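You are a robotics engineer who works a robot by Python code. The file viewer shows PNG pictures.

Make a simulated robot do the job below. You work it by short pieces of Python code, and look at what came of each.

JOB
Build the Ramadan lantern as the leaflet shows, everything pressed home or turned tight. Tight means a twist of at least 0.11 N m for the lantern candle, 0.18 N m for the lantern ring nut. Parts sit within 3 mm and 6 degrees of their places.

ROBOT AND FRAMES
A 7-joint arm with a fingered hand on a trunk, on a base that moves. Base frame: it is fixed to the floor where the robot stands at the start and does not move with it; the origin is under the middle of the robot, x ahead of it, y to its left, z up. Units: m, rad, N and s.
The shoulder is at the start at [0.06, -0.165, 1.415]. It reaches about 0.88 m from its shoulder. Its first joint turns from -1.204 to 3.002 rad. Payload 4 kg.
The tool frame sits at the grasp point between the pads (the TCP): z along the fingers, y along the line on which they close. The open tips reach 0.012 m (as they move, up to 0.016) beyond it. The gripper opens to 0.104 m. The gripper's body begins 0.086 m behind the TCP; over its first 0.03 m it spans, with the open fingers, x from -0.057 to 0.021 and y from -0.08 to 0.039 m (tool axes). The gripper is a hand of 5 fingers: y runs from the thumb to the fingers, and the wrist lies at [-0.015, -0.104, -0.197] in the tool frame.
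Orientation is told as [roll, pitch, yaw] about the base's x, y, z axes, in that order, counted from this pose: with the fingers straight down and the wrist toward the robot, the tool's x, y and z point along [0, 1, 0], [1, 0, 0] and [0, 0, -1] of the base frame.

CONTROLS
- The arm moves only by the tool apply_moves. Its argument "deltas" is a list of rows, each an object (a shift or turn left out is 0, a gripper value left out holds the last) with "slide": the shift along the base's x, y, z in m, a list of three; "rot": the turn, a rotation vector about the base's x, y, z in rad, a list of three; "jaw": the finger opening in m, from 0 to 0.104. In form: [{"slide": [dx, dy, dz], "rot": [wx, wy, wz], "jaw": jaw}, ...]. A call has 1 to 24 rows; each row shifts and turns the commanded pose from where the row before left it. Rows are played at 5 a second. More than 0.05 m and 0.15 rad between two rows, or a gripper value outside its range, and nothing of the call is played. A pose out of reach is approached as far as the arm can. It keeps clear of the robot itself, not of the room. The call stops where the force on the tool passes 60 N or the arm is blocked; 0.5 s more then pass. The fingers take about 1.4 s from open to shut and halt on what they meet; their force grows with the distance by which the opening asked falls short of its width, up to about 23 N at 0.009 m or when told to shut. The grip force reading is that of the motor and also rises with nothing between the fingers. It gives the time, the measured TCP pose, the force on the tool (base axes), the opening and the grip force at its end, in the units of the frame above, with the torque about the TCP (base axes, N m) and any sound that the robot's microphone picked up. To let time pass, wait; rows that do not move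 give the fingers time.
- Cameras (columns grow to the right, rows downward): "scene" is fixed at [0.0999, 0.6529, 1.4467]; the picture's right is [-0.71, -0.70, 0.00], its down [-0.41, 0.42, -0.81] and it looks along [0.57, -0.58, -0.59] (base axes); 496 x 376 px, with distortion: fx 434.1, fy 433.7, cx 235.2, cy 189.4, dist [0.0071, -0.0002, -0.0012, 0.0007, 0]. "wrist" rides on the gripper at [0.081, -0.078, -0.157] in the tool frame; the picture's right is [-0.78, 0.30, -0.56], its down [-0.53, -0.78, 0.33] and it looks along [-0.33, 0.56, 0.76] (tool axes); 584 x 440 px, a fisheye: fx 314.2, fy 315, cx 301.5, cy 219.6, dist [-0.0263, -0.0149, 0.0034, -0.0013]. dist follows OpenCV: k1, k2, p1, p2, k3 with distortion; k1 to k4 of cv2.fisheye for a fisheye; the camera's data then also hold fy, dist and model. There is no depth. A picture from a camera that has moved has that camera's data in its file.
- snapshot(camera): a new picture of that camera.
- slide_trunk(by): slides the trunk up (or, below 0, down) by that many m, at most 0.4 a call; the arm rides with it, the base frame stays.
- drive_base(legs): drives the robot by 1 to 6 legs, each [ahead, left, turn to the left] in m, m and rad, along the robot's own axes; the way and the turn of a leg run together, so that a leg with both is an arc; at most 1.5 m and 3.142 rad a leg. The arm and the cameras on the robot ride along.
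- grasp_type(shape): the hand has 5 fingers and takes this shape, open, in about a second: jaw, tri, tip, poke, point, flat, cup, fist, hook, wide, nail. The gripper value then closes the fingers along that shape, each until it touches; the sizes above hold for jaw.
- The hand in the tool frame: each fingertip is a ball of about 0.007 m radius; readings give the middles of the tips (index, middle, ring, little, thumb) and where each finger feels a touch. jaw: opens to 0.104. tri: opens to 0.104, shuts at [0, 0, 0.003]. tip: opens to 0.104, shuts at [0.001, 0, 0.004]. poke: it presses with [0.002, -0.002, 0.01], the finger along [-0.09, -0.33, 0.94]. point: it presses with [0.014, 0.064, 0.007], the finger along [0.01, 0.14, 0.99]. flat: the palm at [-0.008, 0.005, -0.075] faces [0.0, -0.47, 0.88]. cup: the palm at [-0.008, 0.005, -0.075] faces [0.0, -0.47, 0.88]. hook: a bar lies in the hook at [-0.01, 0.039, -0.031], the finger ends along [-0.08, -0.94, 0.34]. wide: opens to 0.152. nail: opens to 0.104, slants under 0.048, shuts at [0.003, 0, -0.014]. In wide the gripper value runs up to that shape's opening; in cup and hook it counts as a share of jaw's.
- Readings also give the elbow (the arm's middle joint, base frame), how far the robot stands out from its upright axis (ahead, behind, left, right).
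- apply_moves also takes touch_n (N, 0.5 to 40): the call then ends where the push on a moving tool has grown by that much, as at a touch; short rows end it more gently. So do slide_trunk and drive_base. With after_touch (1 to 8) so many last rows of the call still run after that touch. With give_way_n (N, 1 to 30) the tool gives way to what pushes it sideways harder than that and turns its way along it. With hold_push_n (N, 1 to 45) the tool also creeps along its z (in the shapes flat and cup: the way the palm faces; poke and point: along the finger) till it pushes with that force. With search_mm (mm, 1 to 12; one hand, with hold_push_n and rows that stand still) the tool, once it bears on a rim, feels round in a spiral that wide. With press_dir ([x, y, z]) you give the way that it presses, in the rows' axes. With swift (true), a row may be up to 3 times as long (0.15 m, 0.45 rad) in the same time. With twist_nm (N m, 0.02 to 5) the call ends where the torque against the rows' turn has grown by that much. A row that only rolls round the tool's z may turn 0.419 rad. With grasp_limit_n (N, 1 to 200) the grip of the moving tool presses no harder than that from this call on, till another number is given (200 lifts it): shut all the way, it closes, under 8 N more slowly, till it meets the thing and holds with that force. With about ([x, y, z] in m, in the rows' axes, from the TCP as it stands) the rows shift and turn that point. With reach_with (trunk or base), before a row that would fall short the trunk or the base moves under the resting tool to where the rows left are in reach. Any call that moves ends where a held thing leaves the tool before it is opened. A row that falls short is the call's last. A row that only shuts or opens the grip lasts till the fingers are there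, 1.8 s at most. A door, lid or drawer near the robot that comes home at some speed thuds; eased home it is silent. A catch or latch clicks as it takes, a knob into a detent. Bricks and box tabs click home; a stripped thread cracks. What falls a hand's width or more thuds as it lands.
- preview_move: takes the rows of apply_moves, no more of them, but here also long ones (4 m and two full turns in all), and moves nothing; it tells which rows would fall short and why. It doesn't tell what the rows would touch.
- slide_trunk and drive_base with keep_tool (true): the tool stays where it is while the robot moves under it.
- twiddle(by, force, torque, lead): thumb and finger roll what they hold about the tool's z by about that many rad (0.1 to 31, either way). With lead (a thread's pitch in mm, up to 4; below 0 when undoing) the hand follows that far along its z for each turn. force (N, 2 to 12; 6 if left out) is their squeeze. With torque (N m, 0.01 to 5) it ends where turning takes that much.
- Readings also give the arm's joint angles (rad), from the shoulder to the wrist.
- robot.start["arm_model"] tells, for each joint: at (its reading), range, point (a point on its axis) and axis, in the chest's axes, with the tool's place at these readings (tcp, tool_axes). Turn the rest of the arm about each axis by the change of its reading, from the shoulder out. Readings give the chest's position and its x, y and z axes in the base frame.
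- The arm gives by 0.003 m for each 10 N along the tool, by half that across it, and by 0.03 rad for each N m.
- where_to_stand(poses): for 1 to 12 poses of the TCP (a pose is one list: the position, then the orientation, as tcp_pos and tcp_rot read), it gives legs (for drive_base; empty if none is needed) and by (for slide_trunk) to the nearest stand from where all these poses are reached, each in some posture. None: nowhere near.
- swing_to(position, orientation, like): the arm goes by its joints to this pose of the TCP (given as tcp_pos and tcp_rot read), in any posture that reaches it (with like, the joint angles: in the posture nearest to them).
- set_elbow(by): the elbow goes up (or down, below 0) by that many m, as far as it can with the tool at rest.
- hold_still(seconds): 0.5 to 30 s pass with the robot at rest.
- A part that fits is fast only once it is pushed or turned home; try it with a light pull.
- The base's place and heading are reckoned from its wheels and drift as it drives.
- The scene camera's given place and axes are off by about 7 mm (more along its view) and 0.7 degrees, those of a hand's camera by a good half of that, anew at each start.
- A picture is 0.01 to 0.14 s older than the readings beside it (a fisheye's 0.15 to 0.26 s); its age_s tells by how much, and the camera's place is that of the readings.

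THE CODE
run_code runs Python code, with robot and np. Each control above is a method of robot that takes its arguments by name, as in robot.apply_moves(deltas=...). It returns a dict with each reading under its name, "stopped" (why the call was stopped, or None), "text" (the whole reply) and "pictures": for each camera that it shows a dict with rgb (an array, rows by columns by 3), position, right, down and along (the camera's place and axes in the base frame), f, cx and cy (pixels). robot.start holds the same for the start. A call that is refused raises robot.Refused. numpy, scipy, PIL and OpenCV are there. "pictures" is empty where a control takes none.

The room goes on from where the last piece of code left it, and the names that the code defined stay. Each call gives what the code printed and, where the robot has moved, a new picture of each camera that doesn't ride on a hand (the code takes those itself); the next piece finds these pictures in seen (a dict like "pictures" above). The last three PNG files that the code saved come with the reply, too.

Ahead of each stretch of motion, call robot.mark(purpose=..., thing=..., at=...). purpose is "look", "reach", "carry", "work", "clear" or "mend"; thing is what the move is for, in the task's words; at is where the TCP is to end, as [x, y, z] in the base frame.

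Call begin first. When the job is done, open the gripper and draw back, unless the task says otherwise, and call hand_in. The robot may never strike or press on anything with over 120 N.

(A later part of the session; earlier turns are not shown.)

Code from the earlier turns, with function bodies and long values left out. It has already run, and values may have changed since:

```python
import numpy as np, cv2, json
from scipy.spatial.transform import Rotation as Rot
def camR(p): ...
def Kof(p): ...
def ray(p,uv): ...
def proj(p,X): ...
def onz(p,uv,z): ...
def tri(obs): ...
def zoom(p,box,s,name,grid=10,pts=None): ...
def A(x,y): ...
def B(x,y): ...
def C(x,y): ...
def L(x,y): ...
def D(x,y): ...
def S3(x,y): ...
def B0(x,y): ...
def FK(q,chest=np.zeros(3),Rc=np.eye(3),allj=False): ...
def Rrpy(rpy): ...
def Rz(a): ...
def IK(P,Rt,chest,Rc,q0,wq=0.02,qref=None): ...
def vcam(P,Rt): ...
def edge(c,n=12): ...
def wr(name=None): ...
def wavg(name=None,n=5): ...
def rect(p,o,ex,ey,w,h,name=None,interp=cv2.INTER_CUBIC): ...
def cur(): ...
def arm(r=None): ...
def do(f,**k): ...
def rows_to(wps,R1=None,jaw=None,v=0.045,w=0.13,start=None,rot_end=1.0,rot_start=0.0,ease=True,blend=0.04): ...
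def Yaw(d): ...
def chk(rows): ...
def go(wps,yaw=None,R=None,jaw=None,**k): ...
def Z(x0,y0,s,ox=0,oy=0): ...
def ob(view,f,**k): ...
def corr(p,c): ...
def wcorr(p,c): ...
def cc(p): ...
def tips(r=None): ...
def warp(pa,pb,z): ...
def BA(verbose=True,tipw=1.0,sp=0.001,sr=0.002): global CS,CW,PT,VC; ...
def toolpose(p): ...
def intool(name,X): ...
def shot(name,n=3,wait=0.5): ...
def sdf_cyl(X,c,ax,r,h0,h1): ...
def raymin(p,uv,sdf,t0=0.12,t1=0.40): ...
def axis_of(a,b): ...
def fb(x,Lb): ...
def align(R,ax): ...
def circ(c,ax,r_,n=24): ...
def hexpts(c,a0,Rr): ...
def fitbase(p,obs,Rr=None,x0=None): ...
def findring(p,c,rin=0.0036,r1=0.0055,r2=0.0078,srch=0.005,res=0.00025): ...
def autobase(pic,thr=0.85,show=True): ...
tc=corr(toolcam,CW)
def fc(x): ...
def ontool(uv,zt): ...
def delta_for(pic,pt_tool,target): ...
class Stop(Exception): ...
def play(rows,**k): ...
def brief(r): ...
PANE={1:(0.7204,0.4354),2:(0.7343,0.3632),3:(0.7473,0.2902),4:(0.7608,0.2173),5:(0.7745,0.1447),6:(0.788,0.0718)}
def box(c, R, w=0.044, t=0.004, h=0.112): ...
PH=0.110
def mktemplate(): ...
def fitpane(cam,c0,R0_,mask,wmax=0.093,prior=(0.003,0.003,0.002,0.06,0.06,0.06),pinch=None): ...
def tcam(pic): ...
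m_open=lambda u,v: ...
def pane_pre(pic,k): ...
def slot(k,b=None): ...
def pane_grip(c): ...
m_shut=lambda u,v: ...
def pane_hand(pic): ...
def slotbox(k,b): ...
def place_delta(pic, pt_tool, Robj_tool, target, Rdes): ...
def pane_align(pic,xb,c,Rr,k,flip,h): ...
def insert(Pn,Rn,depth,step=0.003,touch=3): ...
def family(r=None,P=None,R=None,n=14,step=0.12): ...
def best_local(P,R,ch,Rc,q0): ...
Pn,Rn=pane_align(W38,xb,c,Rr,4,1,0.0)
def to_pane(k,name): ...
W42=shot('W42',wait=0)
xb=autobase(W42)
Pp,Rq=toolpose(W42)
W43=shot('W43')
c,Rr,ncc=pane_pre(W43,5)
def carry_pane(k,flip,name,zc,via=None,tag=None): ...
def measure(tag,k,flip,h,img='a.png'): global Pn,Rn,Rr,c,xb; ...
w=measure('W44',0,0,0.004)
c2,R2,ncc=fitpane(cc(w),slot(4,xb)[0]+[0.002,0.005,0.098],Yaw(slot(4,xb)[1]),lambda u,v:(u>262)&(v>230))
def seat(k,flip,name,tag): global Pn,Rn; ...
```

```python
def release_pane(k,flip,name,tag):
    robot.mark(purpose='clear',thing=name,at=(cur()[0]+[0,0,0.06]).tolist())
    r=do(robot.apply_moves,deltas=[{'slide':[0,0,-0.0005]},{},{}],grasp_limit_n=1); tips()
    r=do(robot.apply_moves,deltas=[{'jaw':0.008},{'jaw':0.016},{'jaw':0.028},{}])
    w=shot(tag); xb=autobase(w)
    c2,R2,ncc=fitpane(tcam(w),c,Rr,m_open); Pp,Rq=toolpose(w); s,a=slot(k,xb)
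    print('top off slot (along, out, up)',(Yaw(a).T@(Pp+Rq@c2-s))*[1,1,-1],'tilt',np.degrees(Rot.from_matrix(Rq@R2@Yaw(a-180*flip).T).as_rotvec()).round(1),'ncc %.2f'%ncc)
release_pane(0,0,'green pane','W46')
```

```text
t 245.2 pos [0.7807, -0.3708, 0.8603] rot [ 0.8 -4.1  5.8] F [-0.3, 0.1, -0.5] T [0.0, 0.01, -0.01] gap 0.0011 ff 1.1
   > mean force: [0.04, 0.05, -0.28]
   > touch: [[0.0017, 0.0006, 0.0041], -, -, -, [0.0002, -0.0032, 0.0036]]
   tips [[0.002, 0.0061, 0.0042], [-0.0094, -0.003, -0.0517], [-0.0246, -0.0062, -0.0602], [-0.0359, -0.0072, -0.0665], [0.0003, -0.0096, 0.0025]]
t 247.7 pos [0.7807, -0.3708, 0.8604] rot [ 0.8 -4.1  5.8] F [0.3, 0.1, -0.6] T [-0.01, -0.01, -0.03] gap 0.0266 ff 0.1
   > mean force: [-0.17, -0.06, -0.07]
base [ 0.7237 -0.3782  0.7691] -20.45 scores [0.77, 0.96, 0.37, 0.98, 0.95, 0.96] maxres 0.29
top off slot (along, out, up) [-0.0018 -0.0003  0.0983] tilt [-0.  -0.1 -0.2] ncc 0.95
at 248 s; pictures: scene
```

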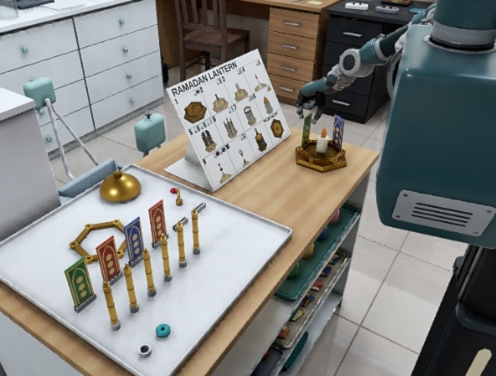

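```python
BASE=np.array([0.7235,-0.3783,0.7688,np.radians(-20.4)])
to_pane(4,'red pane')
w=shot('W47'); c,Rr,ncc=pane_pre(w,4); assert ncc>0.85
pane_grip(c)
s,a=slot(5); robot.mark(purpose='carry',thing='red pane',at=[s[0],s[1],0.86])
P,R=cur()
go([[P[0],P[1],0.91],[0.77,-0.15,0.988],[s[0],s[1],0.988],[s[0],s[1],0.886]],yaw=a-360-4,rot_start=0.1,rot_end=0.75,blend=0.025); arm()
w=measure('W48',5,0,0.004)
```

```text
t 252.6 pos [0.7587, 0.218, 0.8704] rot [-0.2  0.2 10.5] F [0.0, 0.2, 0.5] T [0.03, 0.02, 0.0] gap 0.0285 ff 0.0
   q [1.094, 0.702, -1.44, 1.916, 0.524, -1.456, 1.492] elb [0.6564, -0.1342, 1.0921] chest [0.2313, 0.0776, 1.2141]
pane top in tool [-0.002   0.0014  0.0148] rot [-0.2  0.3  0.5] ncc 0.95 world [0.7594 0.2172 0.8557]
t 254.0 pos [0.7631, 0.2158, 0.8482] rot [-0.2  0.2 10.5] F [0.3, 0.2, 0.1] T [0.05, -0.04, -0.01] gap 0.0192 ff 0.2
t 255.5 pos [0.7629, 0.2153, 0.8485] rot [-0.2  0.2 10.5] F [-0.1, 0.9, -0.9] T [0.08, -0.01, -0.02] gap 0.0 ff 7.8
   > mean force: [-0.01, 0.18, 0.2]
   > touch: [[0.0019, -0.0018, 0.0042], -, -, -, [0.0001, -0.0053, 0.0026]]
   tips [[0.0021, 0.0033, 0.0042], [-0.009, -0.0024, -0.0513], [-0.0246, -0.0069, -0.0597], [-0.0356, -0.008, -0.0671], [0.0004, -0.0112, 0.0024]]
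t 260.5 pos [0.759, -0.4212, 0.8855] rot [  0.1   0.  -54.3] F [-0.7, -0.2, 0.3] T [-0.01, 0.0, -0.01] gap 0.0 ff 7.5
   > touch: [[0.0008, 0.0006, 0.004], -, -, -, [0.0012, -0.0042, 0.0032]]
   q [1.038, 1.885, -1.62, 1.707, 0.871, -0.885, 1.648] elb [0.4143, -0.3782, 1.2558] chest [0.2288, 0.0732, 1.2145]
base [ 0.7227 -0.3783  0.7686] -20.33 scores [0.42, 0.74, 0.94, 0.96, 0.95, 0.92] maxres 0.28
pane top in tool [ 0.0019 -0.0023 -0.007 ] rot [ 2.4 -0.2 -5. ] ncc 0.95 bottom [ 0.0012 -0.0068  0.1029] pinch [ 0.001  -0.0029  0.0032]
move [-0.0004 -0.0042 -0.01  ] turn [-1.7 -1.6 -1. ]
at 261 s; pictures: scene, a.png
```

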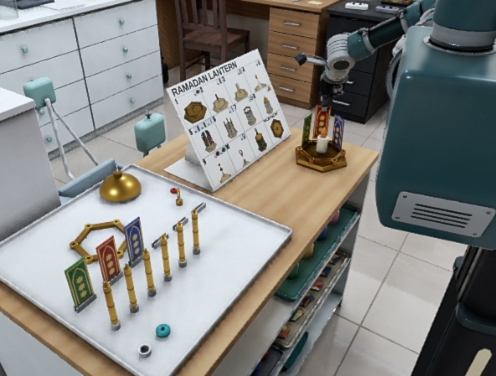

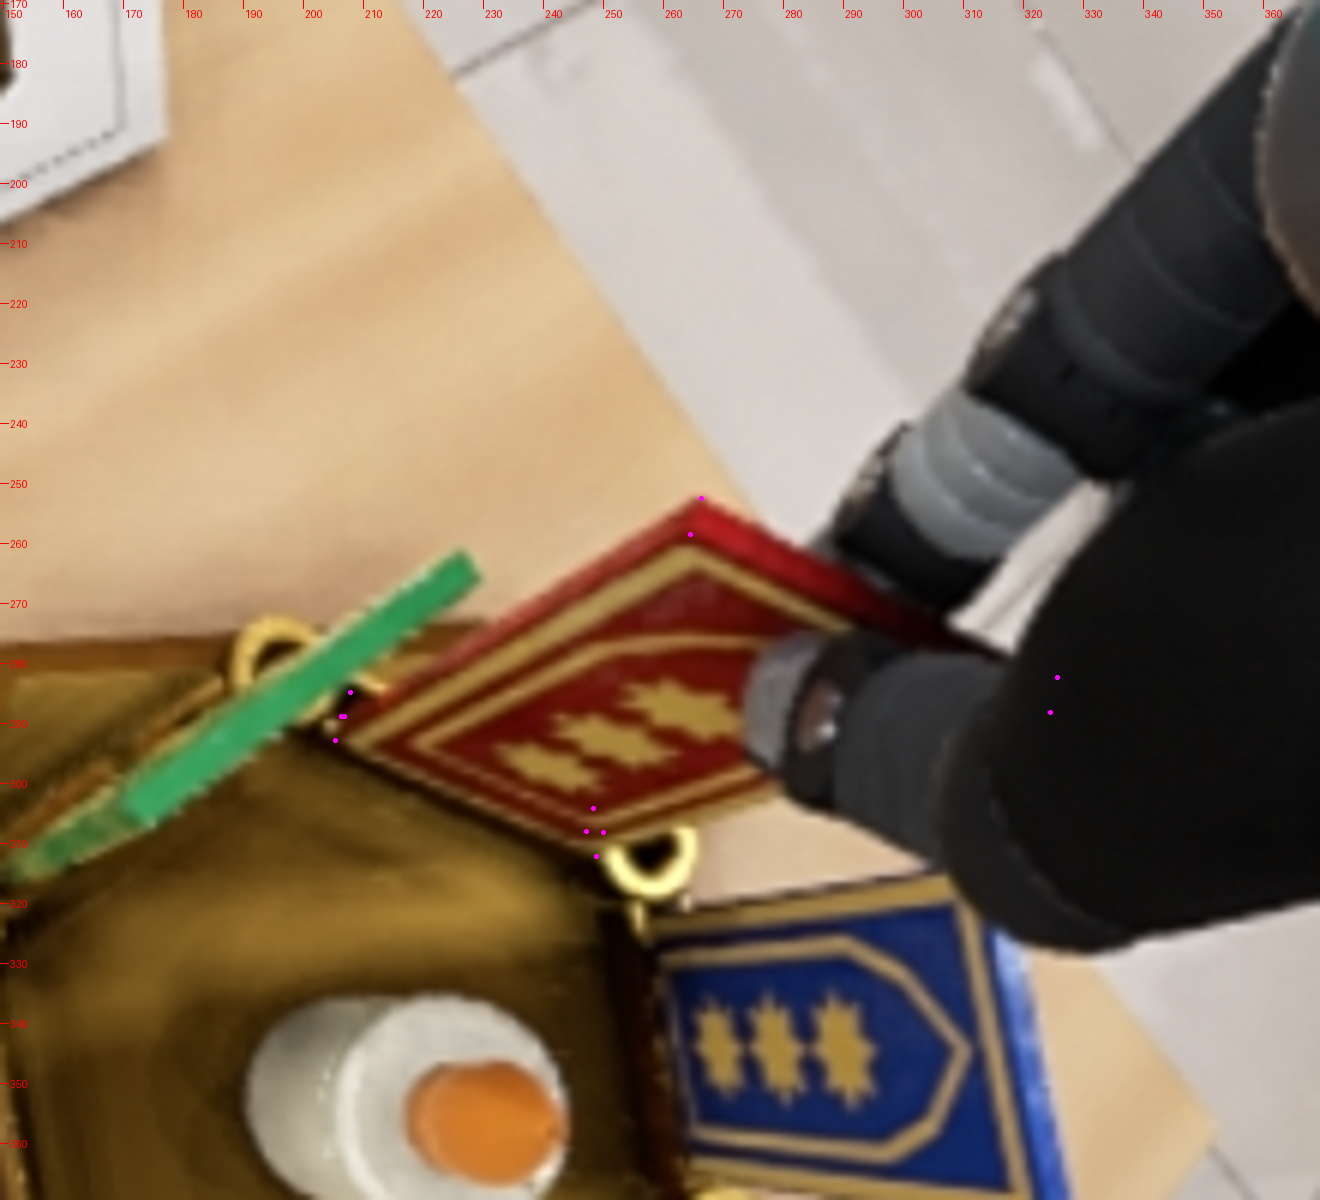

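```python
def seat_release(k,flip,name,tag):
    seat(k,flip,name,tag)
    dz=(Pn-cur()[0])[2]
    assert dz>-0.003, 'not on the floor'
    release_pane(k,flip,name,tag+'c')
seat_release(5,0,'red pane','W49')
```

```text
t 261.8 pos [0.7603, -0.4266, 0.8751] rot [  0.3  -2.1 -55.2] F [-0.8, 0.5, 0.5] T [-0.01, 0.0, 0.02] gap 0.0 ff 7.5
   > touch: [[0.0002, 0.0008, 0.0041], -, -, -, [0.001, -0.0045, 0.003]]
base [ 0.7229 -0.3782  0.7685] -20.25 scores [0.49, 0.91, 0.96, 0.95, 0.95, 0.95] maxres 0.21
pane top in tool [ 0.002  -0.0024 -0.0073] rot [ 2.4 -0.3 -5. ] ncc 0.95 bottom [ 0.0012 -0.007   0.1026] pinch [ 0.001  -0.0029  0.0032]
move [ 0.     -0.0001 -0.0043] turn [-0.2 -0.2 -0.1]
t 264.7 pos [0.7587, -0.4263, 0.8611] rot [  0.5  -2.4 -55.2] F [0.3, -0.1, 1.1] T [-0.01, -0.01, 0.0] gap 0.0 ff 8.1
   > touch: [[0.0013, 0.0003, 0.0034], -, -, -, [0.0013, -0.0038, 0.0028]]
   > stopped in row 9: the force on the tool changed by as much as was asked; the commanded pose now lies on the row's line, as far along as the tool got
   depth below rim: 0.0119
base [ 0.7225 -0.3775  0.768 ] -20.4 scores [0.64, 0.93, 0.96, 0.35, 0.94, 0.92] maxres 0.12
pane top in tool [ 0.0023 -0.0024 -0.0076] rot [ 3.  -0.5 -4.8] ncc 0.93 bottom [ 0.001  -0.0082  0.1023] pinch [ 0.001  -0.0029  0.0032]
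move [ 0.0002  0.0009 -0.0014] turn [-0.4 -0.5  0.1]
t 266.3 pos [0.7587, -0.4263, 0.8613] rot [  0.5  -2.4 -55.2] F [-0.4, 0.2, 1.0] T [0.02, 0.05, 0.03] gap 0.0 ff 0.8
   > mean force: [-0.12, -0.05, 0.58]
   > touch: [[0.0005, -0.0015, 0.0038], -, -, -, [0.001, -0.0044, 0.0042]]
   tips [[0.002, 0.0042, 0.0039], [-0.009, -0.0041, -0.0532], [-0.0247, -0.0057, -0.0588], [-0.0372, -0.0082, -0.0645], [0.0007, -0.0111, 0.0027]]
t 268.9 pos [0.7588, -0.4263, 0.861] rot [  0.5  -2.4 -55.2] F [0.4, -0.5, 0.3] T [0.01, 0.0, 0.0] gap 0.0244 ff 0.0
   > mean force: [0.01, -0.08, 0.11]
base [ 0.7225 -0.3774  0.7682] -20.49 scores [0.66, 0.89, 0.95, 0.35, 0.95, 0.9] maxres 0.16
top off slot (along, out, up) [-0.0004  0.0037  0.0996] tilt [ 1.6  1.5 -0. ] ncc 0.94
at 269 s; pictures: scene, a.png
```

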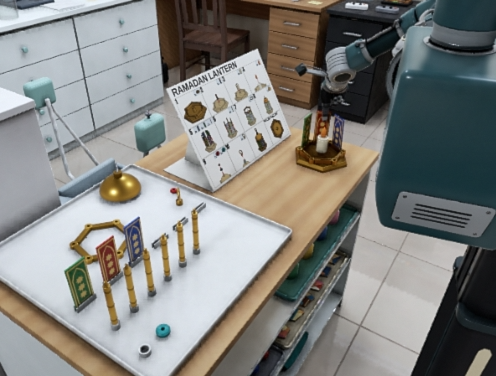

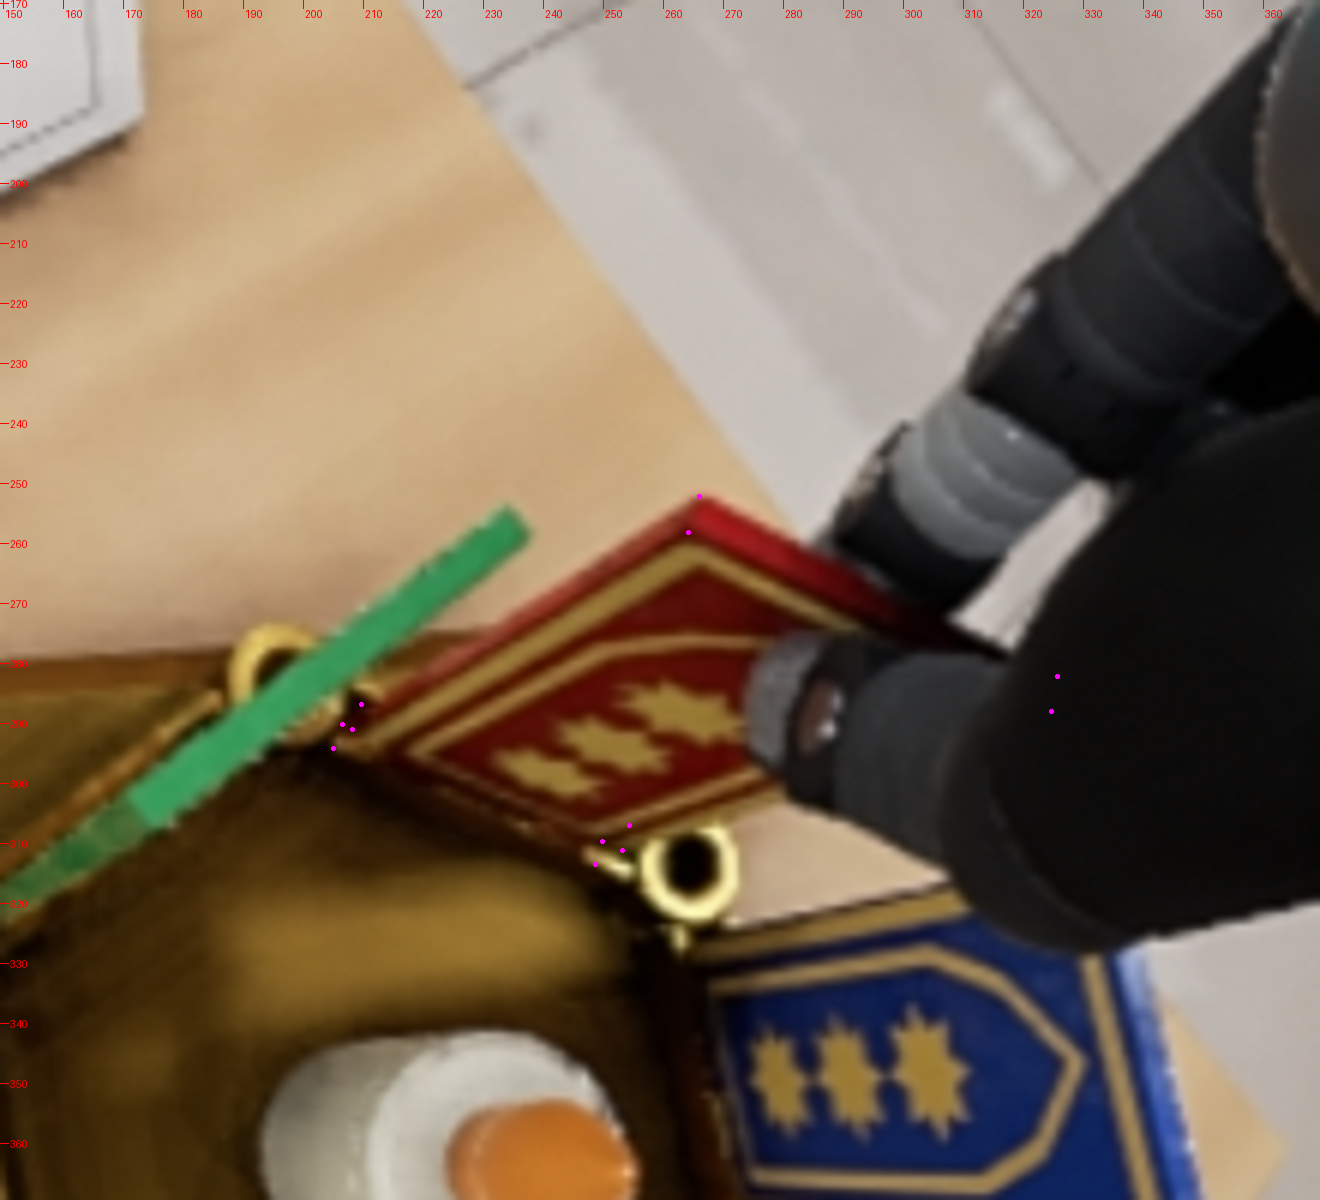

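```python
def handmask(u,v): return (u>262)&(v>225)&(v<352)&(u>262+(0)) | (u>330)
def pane_state(w,k,xb,mask=None,guess=(0,-0.006,0.006)):
    s,a=slot(k,xb); p=cc(w); n=np.array([np.cos(np.radians(a)),np.sin(np.radians(a)),0])
    aa=a if (s-p['position'])@n>0 else a-180
    best=None
    for g in guess:
        R0_=Rot.from_rotvec(np.cross([0,0,1],n)*g/0.108).as_matrix()@Yaw(aa)
        o=fitpane(p,s+[0,0,0.0985]+n*g,R0_,mask or handmask,prior=(0.002,0.004,0.001,0.04,0.01,0.02))
        if best is None or o[2]>best[2]: best=o
    c2,R2,ncc=best; off=(Yaw(a).T@(c2-s))*[1,1,-1]; b=(Yaw(a).T@(c2+R2@[0,0,PH]-s))*[1,1,-1]
    print('slot',k,'top (along,out,up)',(off*1000).round(1),'foot',(b*1000).round(1),'ncc %.2f'%ncc); return off,ncc
w=shot('W50',wait=0); xb=autobase(w)
pane_state(w,5,xb,m_open); pane_state(w,4,xb,lambda u,v:(v<345)&(u>285))
zoom(w,(120,200,400,440),5,'a.png')
```

```text
base [ 0.7225 -0.3774  0.7682] -20.49 scores [0.66, 0.89, 0.95, 0.35, 0.95, 0.9] maxres 0.16
slot 5 top (along,out,up) [-0.5  3.7 99.5] foot [ -0.7  -0.5 -10.4] ncc 0.94
slot 4 top (along,out,up) [-0.1 -7.6 98.8] foot [  0.1  -0.2 -10.9] ncc 0.96
at 269 s; pictures: a.png
```

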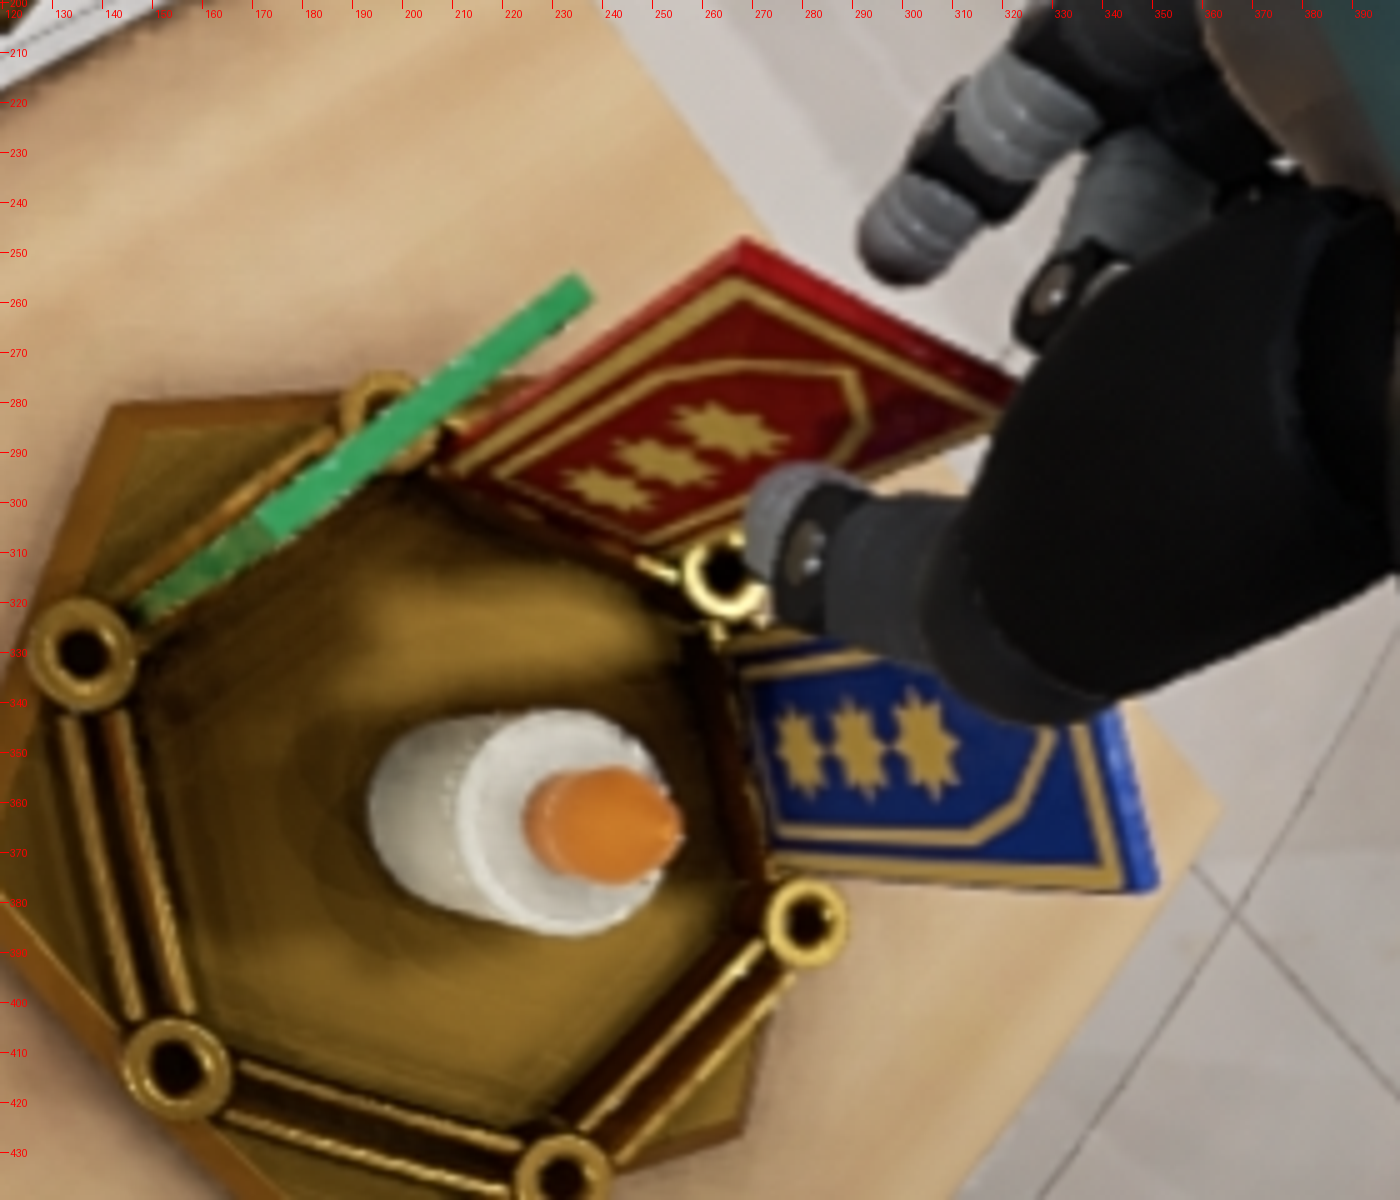

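```python
robot.mark(purpose='mend',thing='red pane',at=cur()[0].tolist())
s,a=slot(5,xb); Pp,Rq=toolpose(w); up=Rq.T@(s+[0,0,0.0885]-Pp); print(up)
d=Rq@[0,up[1]+0.0005,0]
r=do(robot.apply_moves,deltas=[{'slide':d.tolist(),'jaw':0.016},{'jaw':0.011},{'jaw':0.006},{},{}]); tips()
r=do(robot.apply_moves,deltas=[{'jaw':0.028}]); tips()
w=shot('W51'); xb=autobase(w); pane_state(w,5,xb,m_open)
```

```text
[ 0.0026 -0.0037  0.0025]
t 271.4 pos [0.7571, -0.4245, 0.8584] rot [  0.5  -2.4 -55.2] F [-0.2, -0.4, 0.0] T [0.05, 0.01, -0.04] gap 0.0051 ff 0.1
   > mean force: [-0.22, -0.16, 0.07]
   tips [[0.0019, 0.0095, 0.0044], [-0.0096, -0.0038, -0.0467], [-0.0245, -0.0069, -0.0558], [-0.0363, -0.0078, -0.0617], [-0.0001, -0.0102, 0.0031]]
t 272.4 pos [0.7571, -0.4246, 0.8584] rot [  0.5  -2.4 -55.2] F [-0.3, 0.3, -0.6] T [0.0, 0.01, -0.04] gap 0.0261 ff 0.1
   > mean force: [-0.18, 0.19, 0.12]
   tips [[-0.0005, 0.0205, 0.0046], [-0.0083, -0.0024, -0.0465], [-0.0245, -0.0069, -0.0558], [-0.0363, -0.0078, -0.0617], [0.0007, -0.0215, 0.0029]]
base [ 0.7219 -0.3784  0.7688] -20.46 scores [0.61, 0.69, 0.95, 0.84, 0.96, 0.93] maxres 0.17
slot 5 top (along,out,up) [-0.8 -0.7 98.6] foot [ -1.1  -0.2 -11.4] ncc 0.94
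at 273 s; pictures: scene
```

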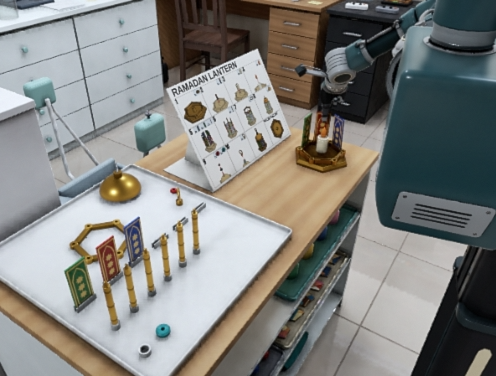

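```python
def pane_dist(X,k,xb,lean=0):
    s,a=slot(k,xb); l=Yaw(a).T@(np.array(X)-s); return np.hypot(max(abs(l[0])-0.022,0),max(abs(l[1]-lean)-0.002,0))
Pp,Rq=toolpose(w); t=w['tips']; th_=Pp+Rq@t[4]; ix=Pp+Rq@t[0]
s,a=slot(4,xb); Ra=Yaw(a)
A_=s+Ra@[0.010,-0.0215,0]; B_=s+Ra@[0.010,-0.0097,0]; A_[2]=B_[2]=th_[2]
for X in list(np.linspace(th_,A_,6))+[B_]:
    print((X-th_).round(4),'thumb-red %.3f thumb-blue %.3f index-red %.3f index-blue %.3f'%(pane_dist(X,5,xb),pane_dist(X,4,xb,-0.007),pane_dist(X+ix-th_,5,xb),pane_dist(X+ix-th_,4,xb)))
```

```text
[0. 0. 0.] thumb-red 0.019 thumb-blue 0.032 index-red 0.019 index-blue 0.045
[-0.0053 -0.0018  0.    ] thumb-red 0.021 thumb-blue 0.027 index-red 0.017 index-blue 0.040
[-0.0106 -0.0036  0.    ] thumb-red 0.023 thumb-blue 0.023 index-red 0.015 index-blue 0.035
[-0.016  -0.0054  0.    ] thumb-red 0.025 thumb-blue 0.020 index-red 0.013 index-blue 0.031
[-0.0213 -0.0072  0.    ] thumb-red 0.027 thumb-blue 0.016 index-red 0.012 index-blue 0.026
[-0.0266 -0.0089  0.    ] thumb-red 0.029 thumb-blue 0.013 index-red 0.013 index-blue 0.022
[-0.0307 -0.02    0.    ] thumb-red 0.027 thumb-blue 0.001 index-red 0.024 index-blue 0.026
at 273 s; pictures: none, as the robot has not moved
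```

```python
P,R=cur(); robot.mark(purpose='mend',thing='blue pane',at=(P+B_-th_).tolist())
u=(B_-A_)
rows=[{'slide':((A_-th_)/3).tolist()}]*3+[{'slide':(u*0.35).tolist()}]+[{'slide':(u*0.13).tolist()}]*5+[{},{}]+[{'slide':(-u*0.35).tolist()}]
r=play(rows,touch_n=3)
w=shot('W52'); xb=autobase(w); pane_state(w,5,xb,lambda u,v:(u>300)|((u>262)&(v>292))); pane_state(w,4,xb,lambda u,v:(u>262)&(v<345))
zoom(w,(100,160,380,400),5,'a.png')
```

```text
t 276.3 pos [0.728, -0.4409, 0.8588] rot [  0.5  -2.4 -55.3] F [-0.9, -0.2, 0.5] T [0.04, -0.02, 0.01] gap 0.0262 ff 0.1
base [ 0.7223 -0.3795  0.7686] -20.29 scores [0.66, 0.95, 0.97, 0.96, 0.94, 0.95] maxres 0.27
slot 5 top (along,out,up) [-0.8 -1.  99.7] foot [ -0.9  -0.5 -10.3] ncc 0.97
slot 4 top (along,out,up) [ -0.7  -0.8 100. ] foot [  0.1  -0.3 -10. ] ncc 0.96
at 277 s; pictures: scene, a.png
```

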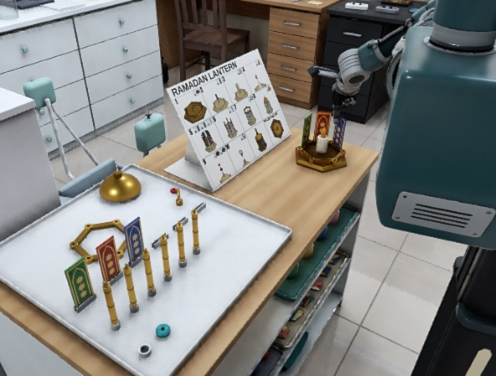

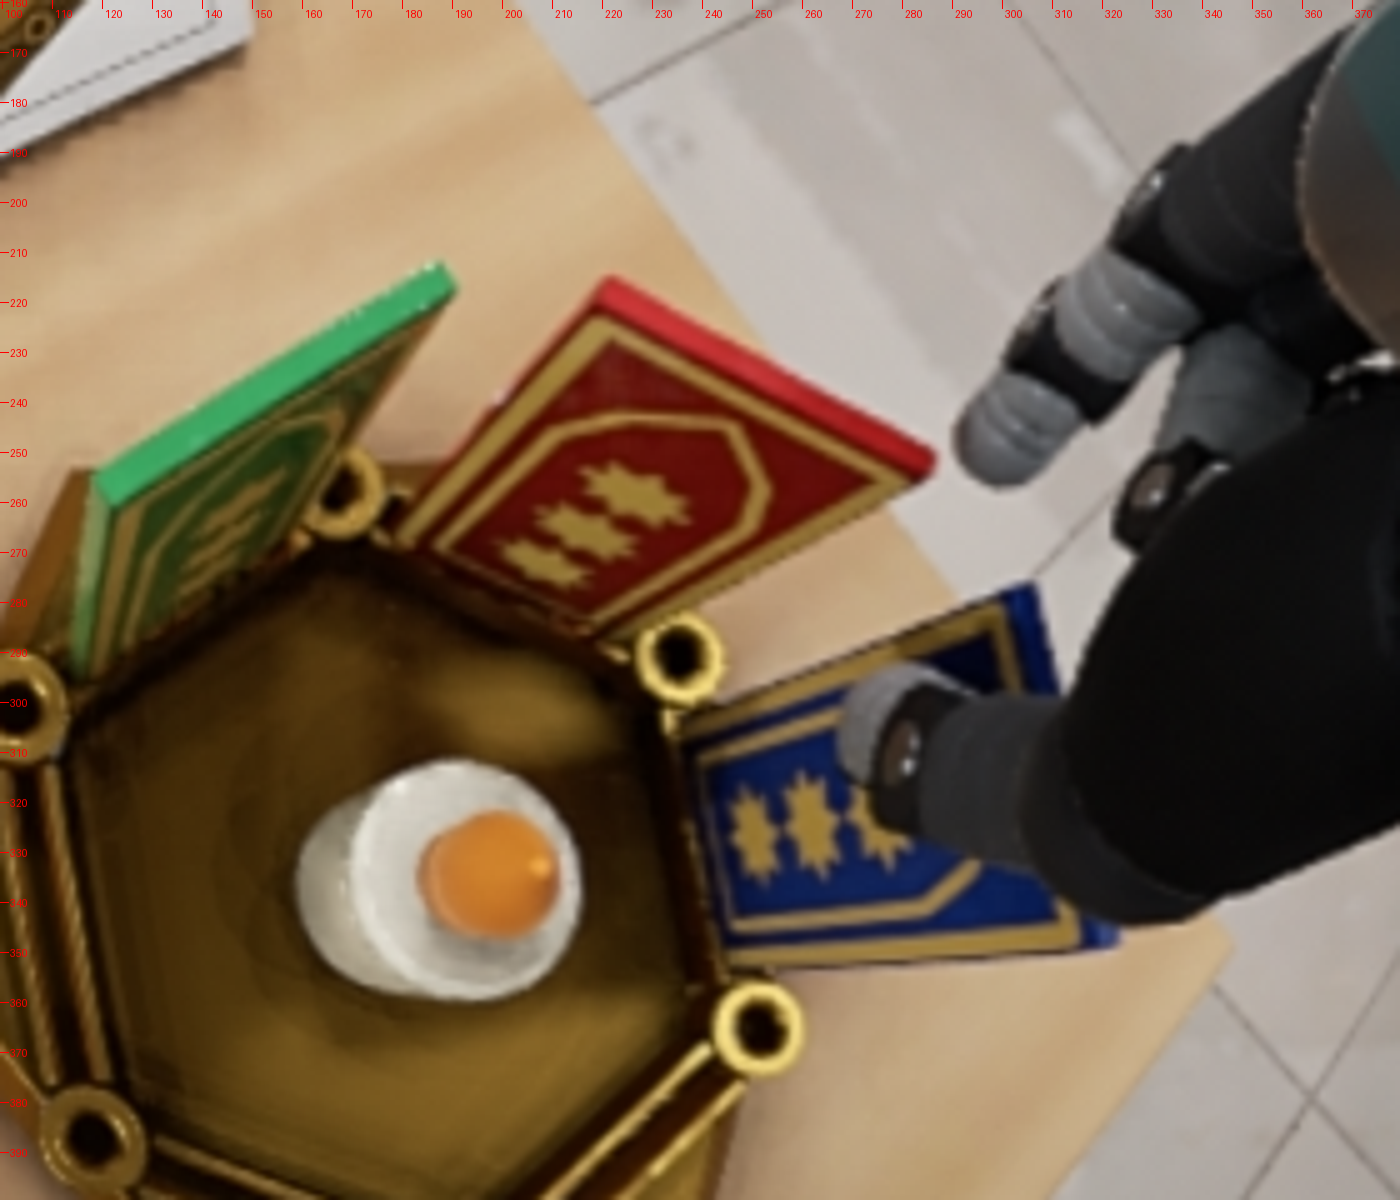

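```python
def release_pane(k,flip,name,tag):
    robot.mark(purpose='clear',thing=name,at=(cur()[0]+[0,0,0.06]).tolist())
    w0=LASTW; s,a=slot(k,xb); Pp,Rq=toolpose(w0); up=Rq.T@(s+[0,0,0.0885]-Pp)
    d=Rq@[0,up[1]+0.0003,0]+[0,0,-0.0005]
    r=do(robot.apply_moves,deltas=[{},{},{'slide':d.tolist()},{'jaw':0.006},{},{},{'jaw':0.014},{'jaw':0.028},{}],grasp_limit_n=1)
    w=shot(tag); x_=autobase(w); off,ncc=pane_state(w,k,x_,m_open)
    return off
_measure=measure
def measure(tag,k,flip,h,img='a.png'):
    global LASTW
    LASTW=_measure(tag,k,flip,h,img); return LASTW
def carry_to(k,yw,name,wps,rs=0.1,re=0.75):
    s,a=slot(k); robot.mark(purpose='carry',thing=name,at=[s[0],s[1],0.86])
    rows=rows_to(wps+[[s[0],s[1],0.886]],Yaw(yw),None,rot_start=rs,rot_end=re,blend=0.025)
    ok,t=chk(rows+[{'slide':[0,0,-0.02]},{'slide':[0,0,-0.015]}])
    if not ok: raise RuntimeError(t)
    play(rows); arm()
to_pane(3,'blue pane')
w=shot('W53'); c,Rr,ncc=pane_pre(w,3); assert ncc>0.85
pane_grip(c)
P,R=cur(); s,a=slot(1)
carry_to(1,a-5,'blue pane',[[P[0],P[1],0.905],[0.765,-0.05,0.92],[s[0],s[1]+0.03,0.92],[s[0],s[1],0.91]],re=0.85)
w=measure('W54',1,0,0.004)
```

```text
t 281.7 pos [0.7495, 0.2912, 0.8738] rot [-0.1 -0.2 10.3] F [0.6, 0.1, 0.5] T [0.02, 0.01, 0.01] gap 0.0281 ff 0.0
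   q [1.134, 0.49, -1.461, 1.772, 0.524, -1.518, 1.531] elb [0.6629, -0.0611, 1.086] chest [0.2299, 0.0779, 1.2139]
pane top in tool [ 0.0002 -0.0023  0.0166] rot [-0.1  0.3 -0. ] ncc 0.95 world [0.7475 0.2898 0.8556]
t 283.1 pos [0.7447, 0.2897, 0.8475] rot [-0.1 -0.1 10.3] F [0.8, -0.6, 0.1] T [0.03, 0.0, -0.03] gap 0.0242 ff 0.7
t 285.2 pos [0.7449, 0.2896, 0.8477] rot [-0.2 -0.2 10.2] F [-0.3, 0.0, 0.2] T [0.01, -0.01, -0.04] gap 0.0 ff 8.5
   > mean force: [-0.03, -0.24, 0.13]
   > touch: [[0.0019, 0.0009, 0.0047], -, -, -, [-0.0001, -0.0028, 0.0031]]
   tips [[0.0009, 0.0062, 0.004], [-0.0083, -0.0045, -0.0552], [-0.0241, -0.006, -0.063], [-0.036, -0.0073, -0.0677], [0.0003, -0.0074, 0.0031]]
t 289.1 pos [0.7425, -0.3258, 0.8862] rot [ 0.1  0.1 64.8] F [1.1, 0.4, 0.0] T [-0.02, 0.01, -0.02] gap 0.0 ff 8.0
   > touch: [[0.001, 0.0006, 0.0034], -, -, -, [0.001, -0.002, 0.0037]]
   q [1.236, 1.826, -1.751, 1.375, 2.505, -0.986, -1.6] elb [0.4264, -0.3774, 1.2294] chest [0.2277, 0.0747, 1.2099]
base [ 0.7235 -0.3782  0.7695] -20.4 scores [0.97, 0.71, 0.95, 0.92, 0.93, 0.44] maxres 0.23
pane top in tool [-0.0001  0.0006 -0.0072] rot [ 5.   0.2 -4.1] ncc 0.96 bottom [-0.     -0.0091  0.1024] pinch [ 0.0006 -0.0006  0.0036]
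move [-0.      0.0016 -0.0112] turn [ 4.7 -2.3  0.8]
at 290 s; pictures: scene, a.png
```

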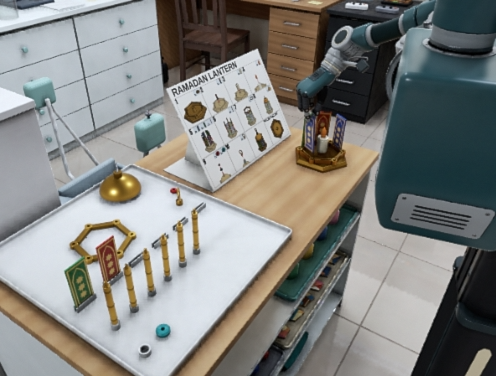

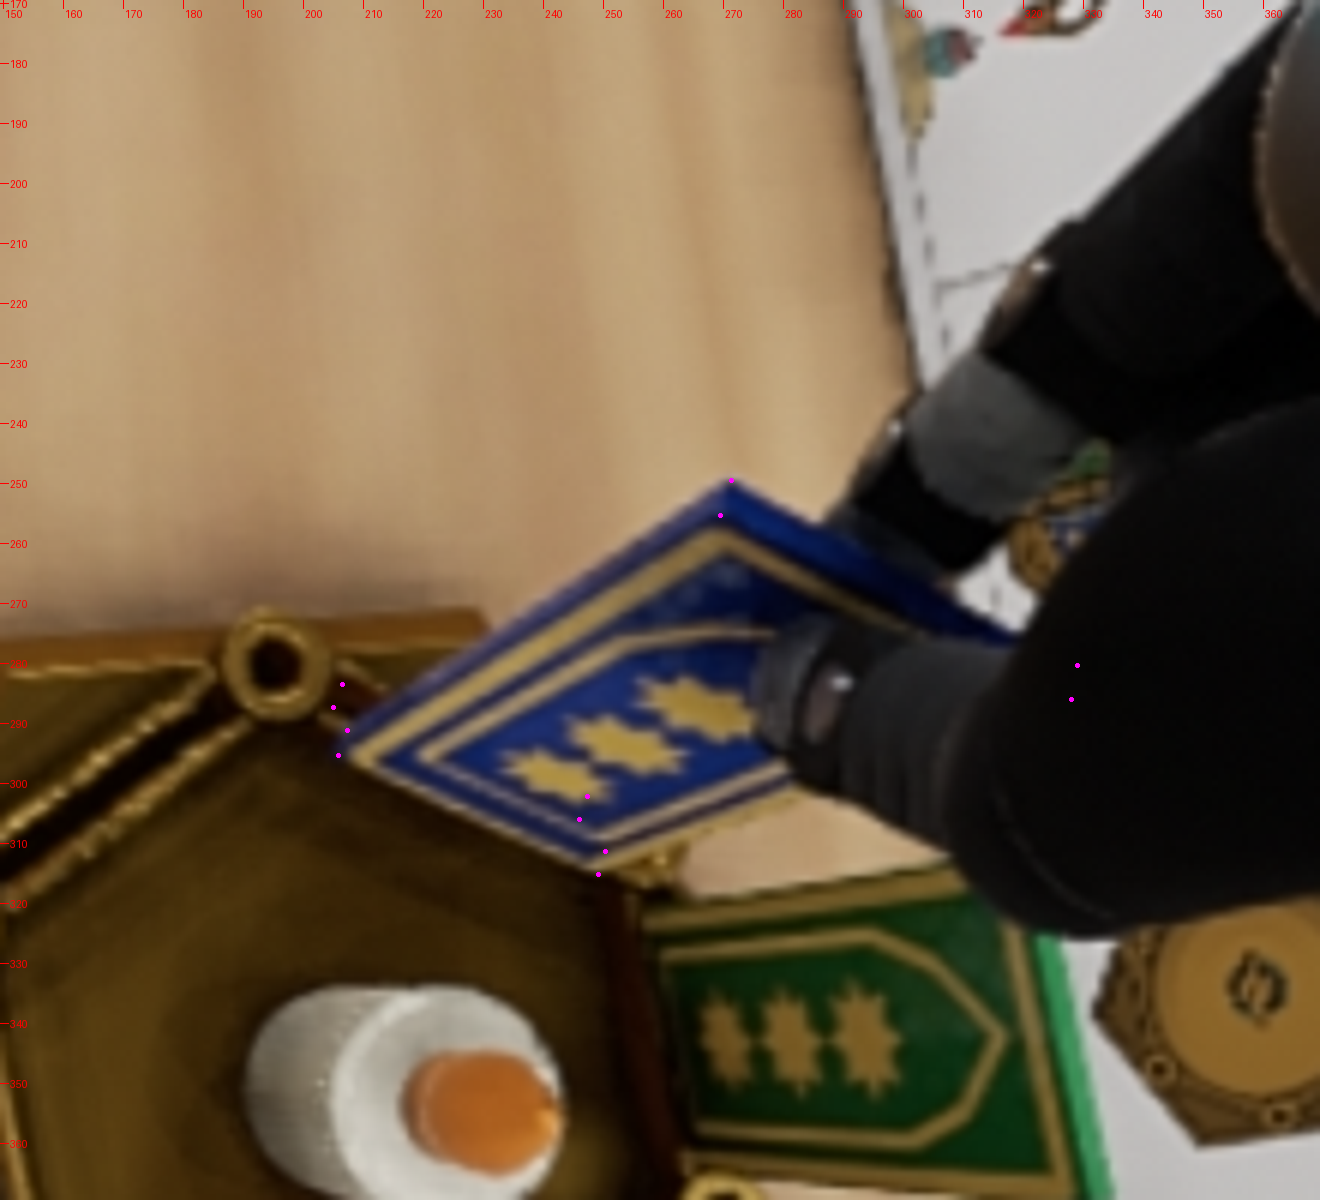

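```python
print(chk(rows_to([Pn],Rn,None,v=0.008,w=0.05)+[{'slide':[0,0,-0.02]}]))
assert chk(rows_to([Pn],Rn,None,v=0.008,w=0.05)+[{'slide':[0,0,-0.02]}])[0]
seat_release(1,0,'blue pane','W55')
```

```text
(True, 'every row is in reach\nfingertips at the last pose, as now bent (base frame): [[0.745, -0.317, 0.853], [0.749, -0.333, 0.914], [0.762, -0.342, 0.921], [0.773, -0.349, 0.926], [0.74, -0.33, 0.852]]')
t 290.5 pos [0.7435, -0.3231, 0.8743] rot [ 0.  -5.1 65.7] F [-0.2, -0.1, -0.7] T [-0.02, 0.03, 0.02] gap 0.0 ff 7.7
   > touch: [[0.001, 0.001, 0.0038], -, -, -, [0.0002, -0.0022, 0.0037]]
base [ 0.7246 -0.3787  0.7689] -20.41 scores [0.93, 0.28, 0.96, 0.91, 0.9, 0.91] maxres 0.27
pane top in tool [ 0.0001  0.0005 -0.0074] rot [ 5.2  0.2 -4.1] ncc 0.95 bottom [ 0.0001 -0.0095  0.1021] pinch [ 0.0006 -0.0006  0.0036]
move [-0.0001 -0.0001 -0.0041] turn [ 0.1 -0.1 -0.1]
t 293.4 pos [0.7448, -0.324, 0.8594] rot [-0.2 -5.7 65.4] F [0.3, -0.5, 1.7] T [-0.05, 0.01, 0.02] gap 0.0 ff 8.0
   > touch: [[0.0009, 0.0026, 0.004], -, -, -, [0.0014, -0.0023, 0.0028]]
   > stopped in row 10: the force on the tool changed by as much as was asked; the commanded pose now lies on the row's line, as far along as the tool got
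   depth below rim: 0.0109
base [ 0.7241 -0.378   0.7679] -20.38 scores [0.96, 0.38, 0.97, 0.91, 0.88, 0.91] maxres 0.38
pane top in tool [ 0.0003  0.0006 -0.0078] rot [ 6.1  0.1 -3.8] ncc 0.94 bottom [ 0.0002 -0.011   0.1016] pinch [ 0.0006 -0.001   0.0039]
move [-0.0004 -0.0009 -0.0015] turn [0.5 0.  0.3]
t 297.2 pos [0.7441, -0.3238, 0.8581] rot [-0.2 -5.7 65.4] F [-0.7, 0.1, 0.3] T [-0.02, 0.0, 0.01] gap 0.0265 ff 0.0
   > mean force: [0.19, 0.12, 0.08]
base [ 0.7244 -0.3777  0.7684] -20.42 scores [0.95, 0.33, 0.97, 0.91, 0.92, 0.83] maxres 0.35
slot 1 top (along,out,up) [-0.3  0.  98.5] foot [ -0.6   0.3 -11.5] ncc 0.96
at 298 s; pictures: scene, a.png
```

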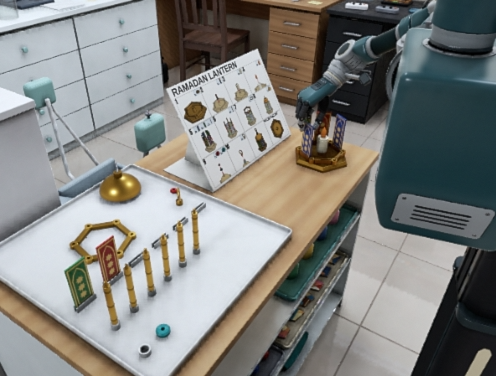

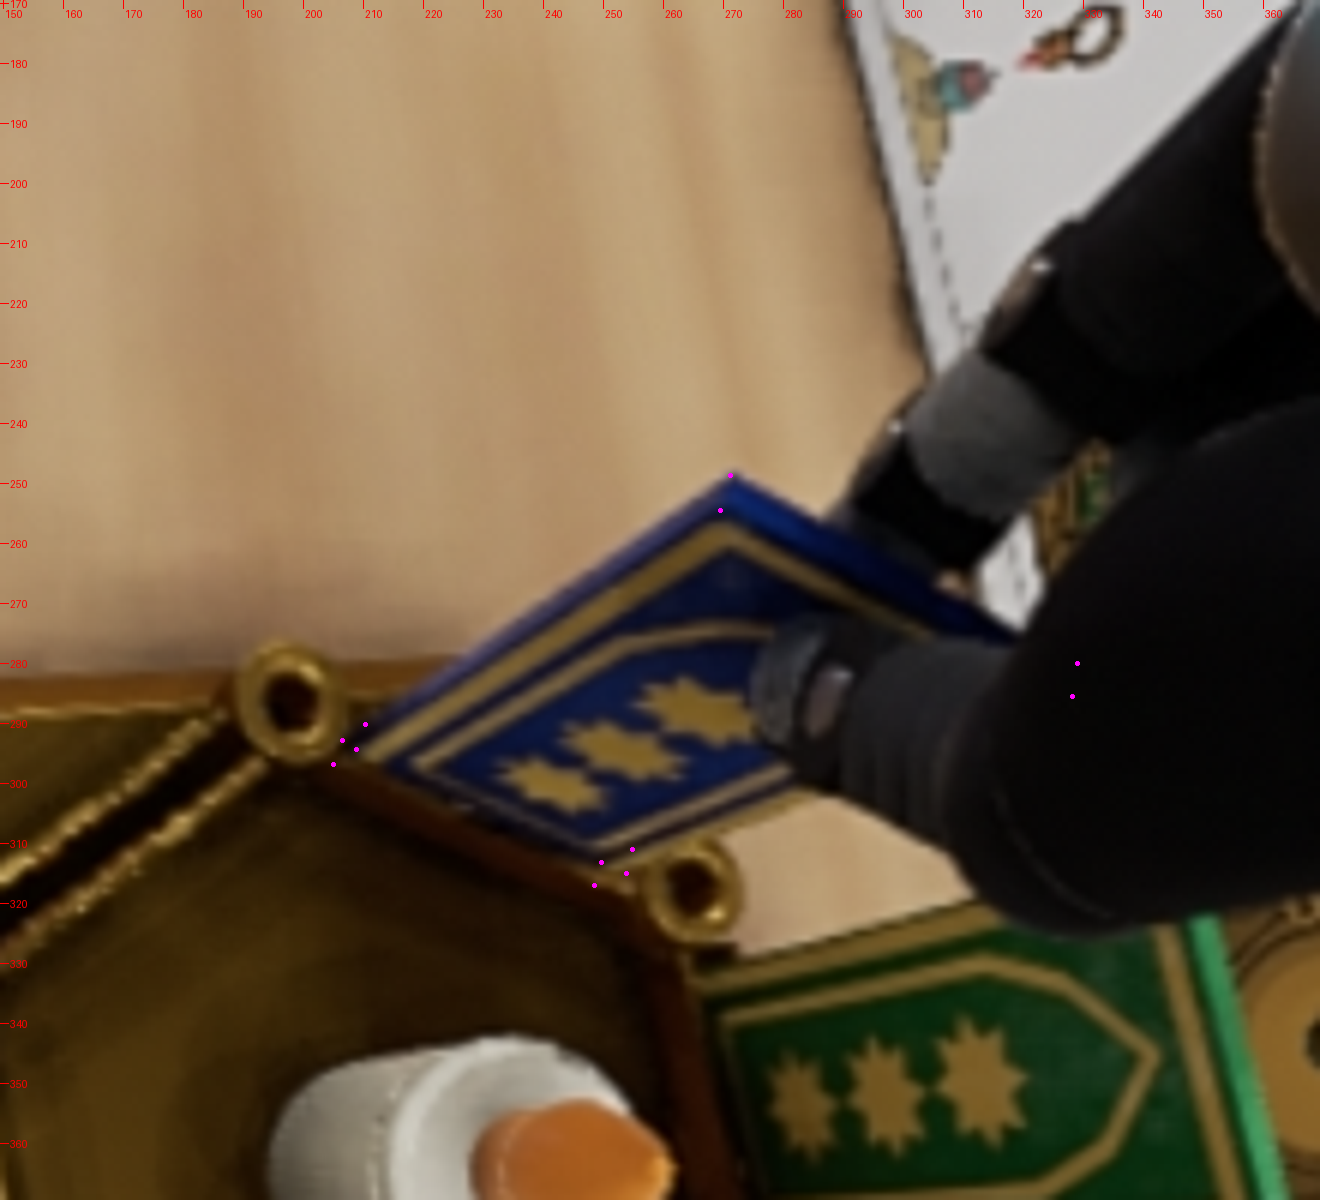

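```python
Rtyp=Rot.from_rotvec(np.radians([3.3,-0.3,-4.8])).as_matrix()
def carry_to(k,flip,name,wps,rs=0.1,re=0.75):
    s,a=slot(k); robot.mark(purpose='carry',thing=name,at=[s[0],s[1],0.86])
    Rg=Yaw(a-180*flip)@Rtyp.T; e=np.r_[s[:2],0.884]-Rg@[0.001,-0.0015,0]
    rows=rows_to(wps+[e],Rg,None,rot_start=rs,rot_end=re,blend=0.025)
    ok,t=chk(rows+[{'slide':[0,0,-0.02]},{'slide':[0,0,-0.012]}])
    if not ok: raise RuntimeError(t)
    play(rows); arm()
to_pane(2,'red pane')
w=shot('W56'); c,Rr,ncc=pane_pre(w,2); assert ncc>0.85
pane_grip(c)
P,R=cur(); s,a=slot(2)
carry_to(2,1,'red pane',[[P[0],P[1],0.905],[0.765,0.05,0.915],[0.74,-0.12,0.915],[s[0]-0.01,s[1]+0.04,0.91],[s[0],s[1],0.903]],rs=0.25,re=0.85)
w=measure('W57',2,1,0.004)
```

```text
t 302.0 pos [0.7324, 0.3645, 0.8749] rot [ 0.3  0.6 10.6] F [0.4, -0.2, -0.5] T [0.01, 0.0, 0.0] gap 0.0294 ff 0.0
   q [1.049, 0.257, -1.312, 1.588, 0.431, -1.595, 1.431] elb [0.6418, 0.0109, 1.0487] chest [0.2301, 0.0783, 1.2112]
pane top in tool [-0.0024  0.0006  0.0182] rot [-0.8 -0.3  0.4] ncc 0.94 world [0.7335 0.3626 0.8558]
t 303.7 pos [0.735, 0.3605, 0.8494] rot [ 0.3  0.5 10.6] F [-0.9, -0.2, -0.5] T [0.03, -0.05, -0.01] gap 0.0186 ff 0.1
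t 305.8 pos [0.7349, 0.3606, 0.8496] rot [ 0.3  0.5 10.6] F [0.1, -0.7, 0.7] T [-0.02, -0.02, 0.01] gap 0.0014 ff 8.0
   > mean force: [0.1, 0.16, -0.1]
   > touch: [[0.002, -0.0001, 0.0043], -, -, -, [0.0005, -0.0034, 0.0024]]
   tips [[0.0028, 0.0053, 0.0042], [-0.0092, -0.0029, -0.0563], [-0.0252, -0.0057, -0.0639], [-0.0365, -0.0073, -0.0689], [0.0, -0.0094, 0.0016]]
t 310.8 pos [0.6867, -0.3352, 0.8814] rot [  0.3  -3.4 -54.9] F [0.3, -0.2, -0.7] T [0.0, -0.02, 0.02] gap 0.0024 ff 8.1
   > touch: [[0.0012, -0.0002, 0.003], -, -, -, [0.0012, -0.0037, 0.0019]]
   q [0.639, 1.974, -1.433, 2.142, 0.581, -1.021, 2.194] elb [0.4186, -0.3684, 1.3063] chest [0.2284, 0.074, 1.211]
base [ 0.7218 -0.3776  0.7691] -20.39 scores [0.47, 0.44, 0.6, 0.95, 0.96, 0.96] maxres 0.09
pane top in tool [ 0.0024 -0.001  -0.0074] rot [ 5.3 -0.4 -6.9] ncc 0.96 bottom [ 0.001  -0.0112  0.1021] pinch [ 0.001  -0.0031  0.0026]
move [-0.0019 -0.0014 -0.0049] turn [-1.3 -1.5 -2.3]
at 311 s; pictures: scene, a.png
```

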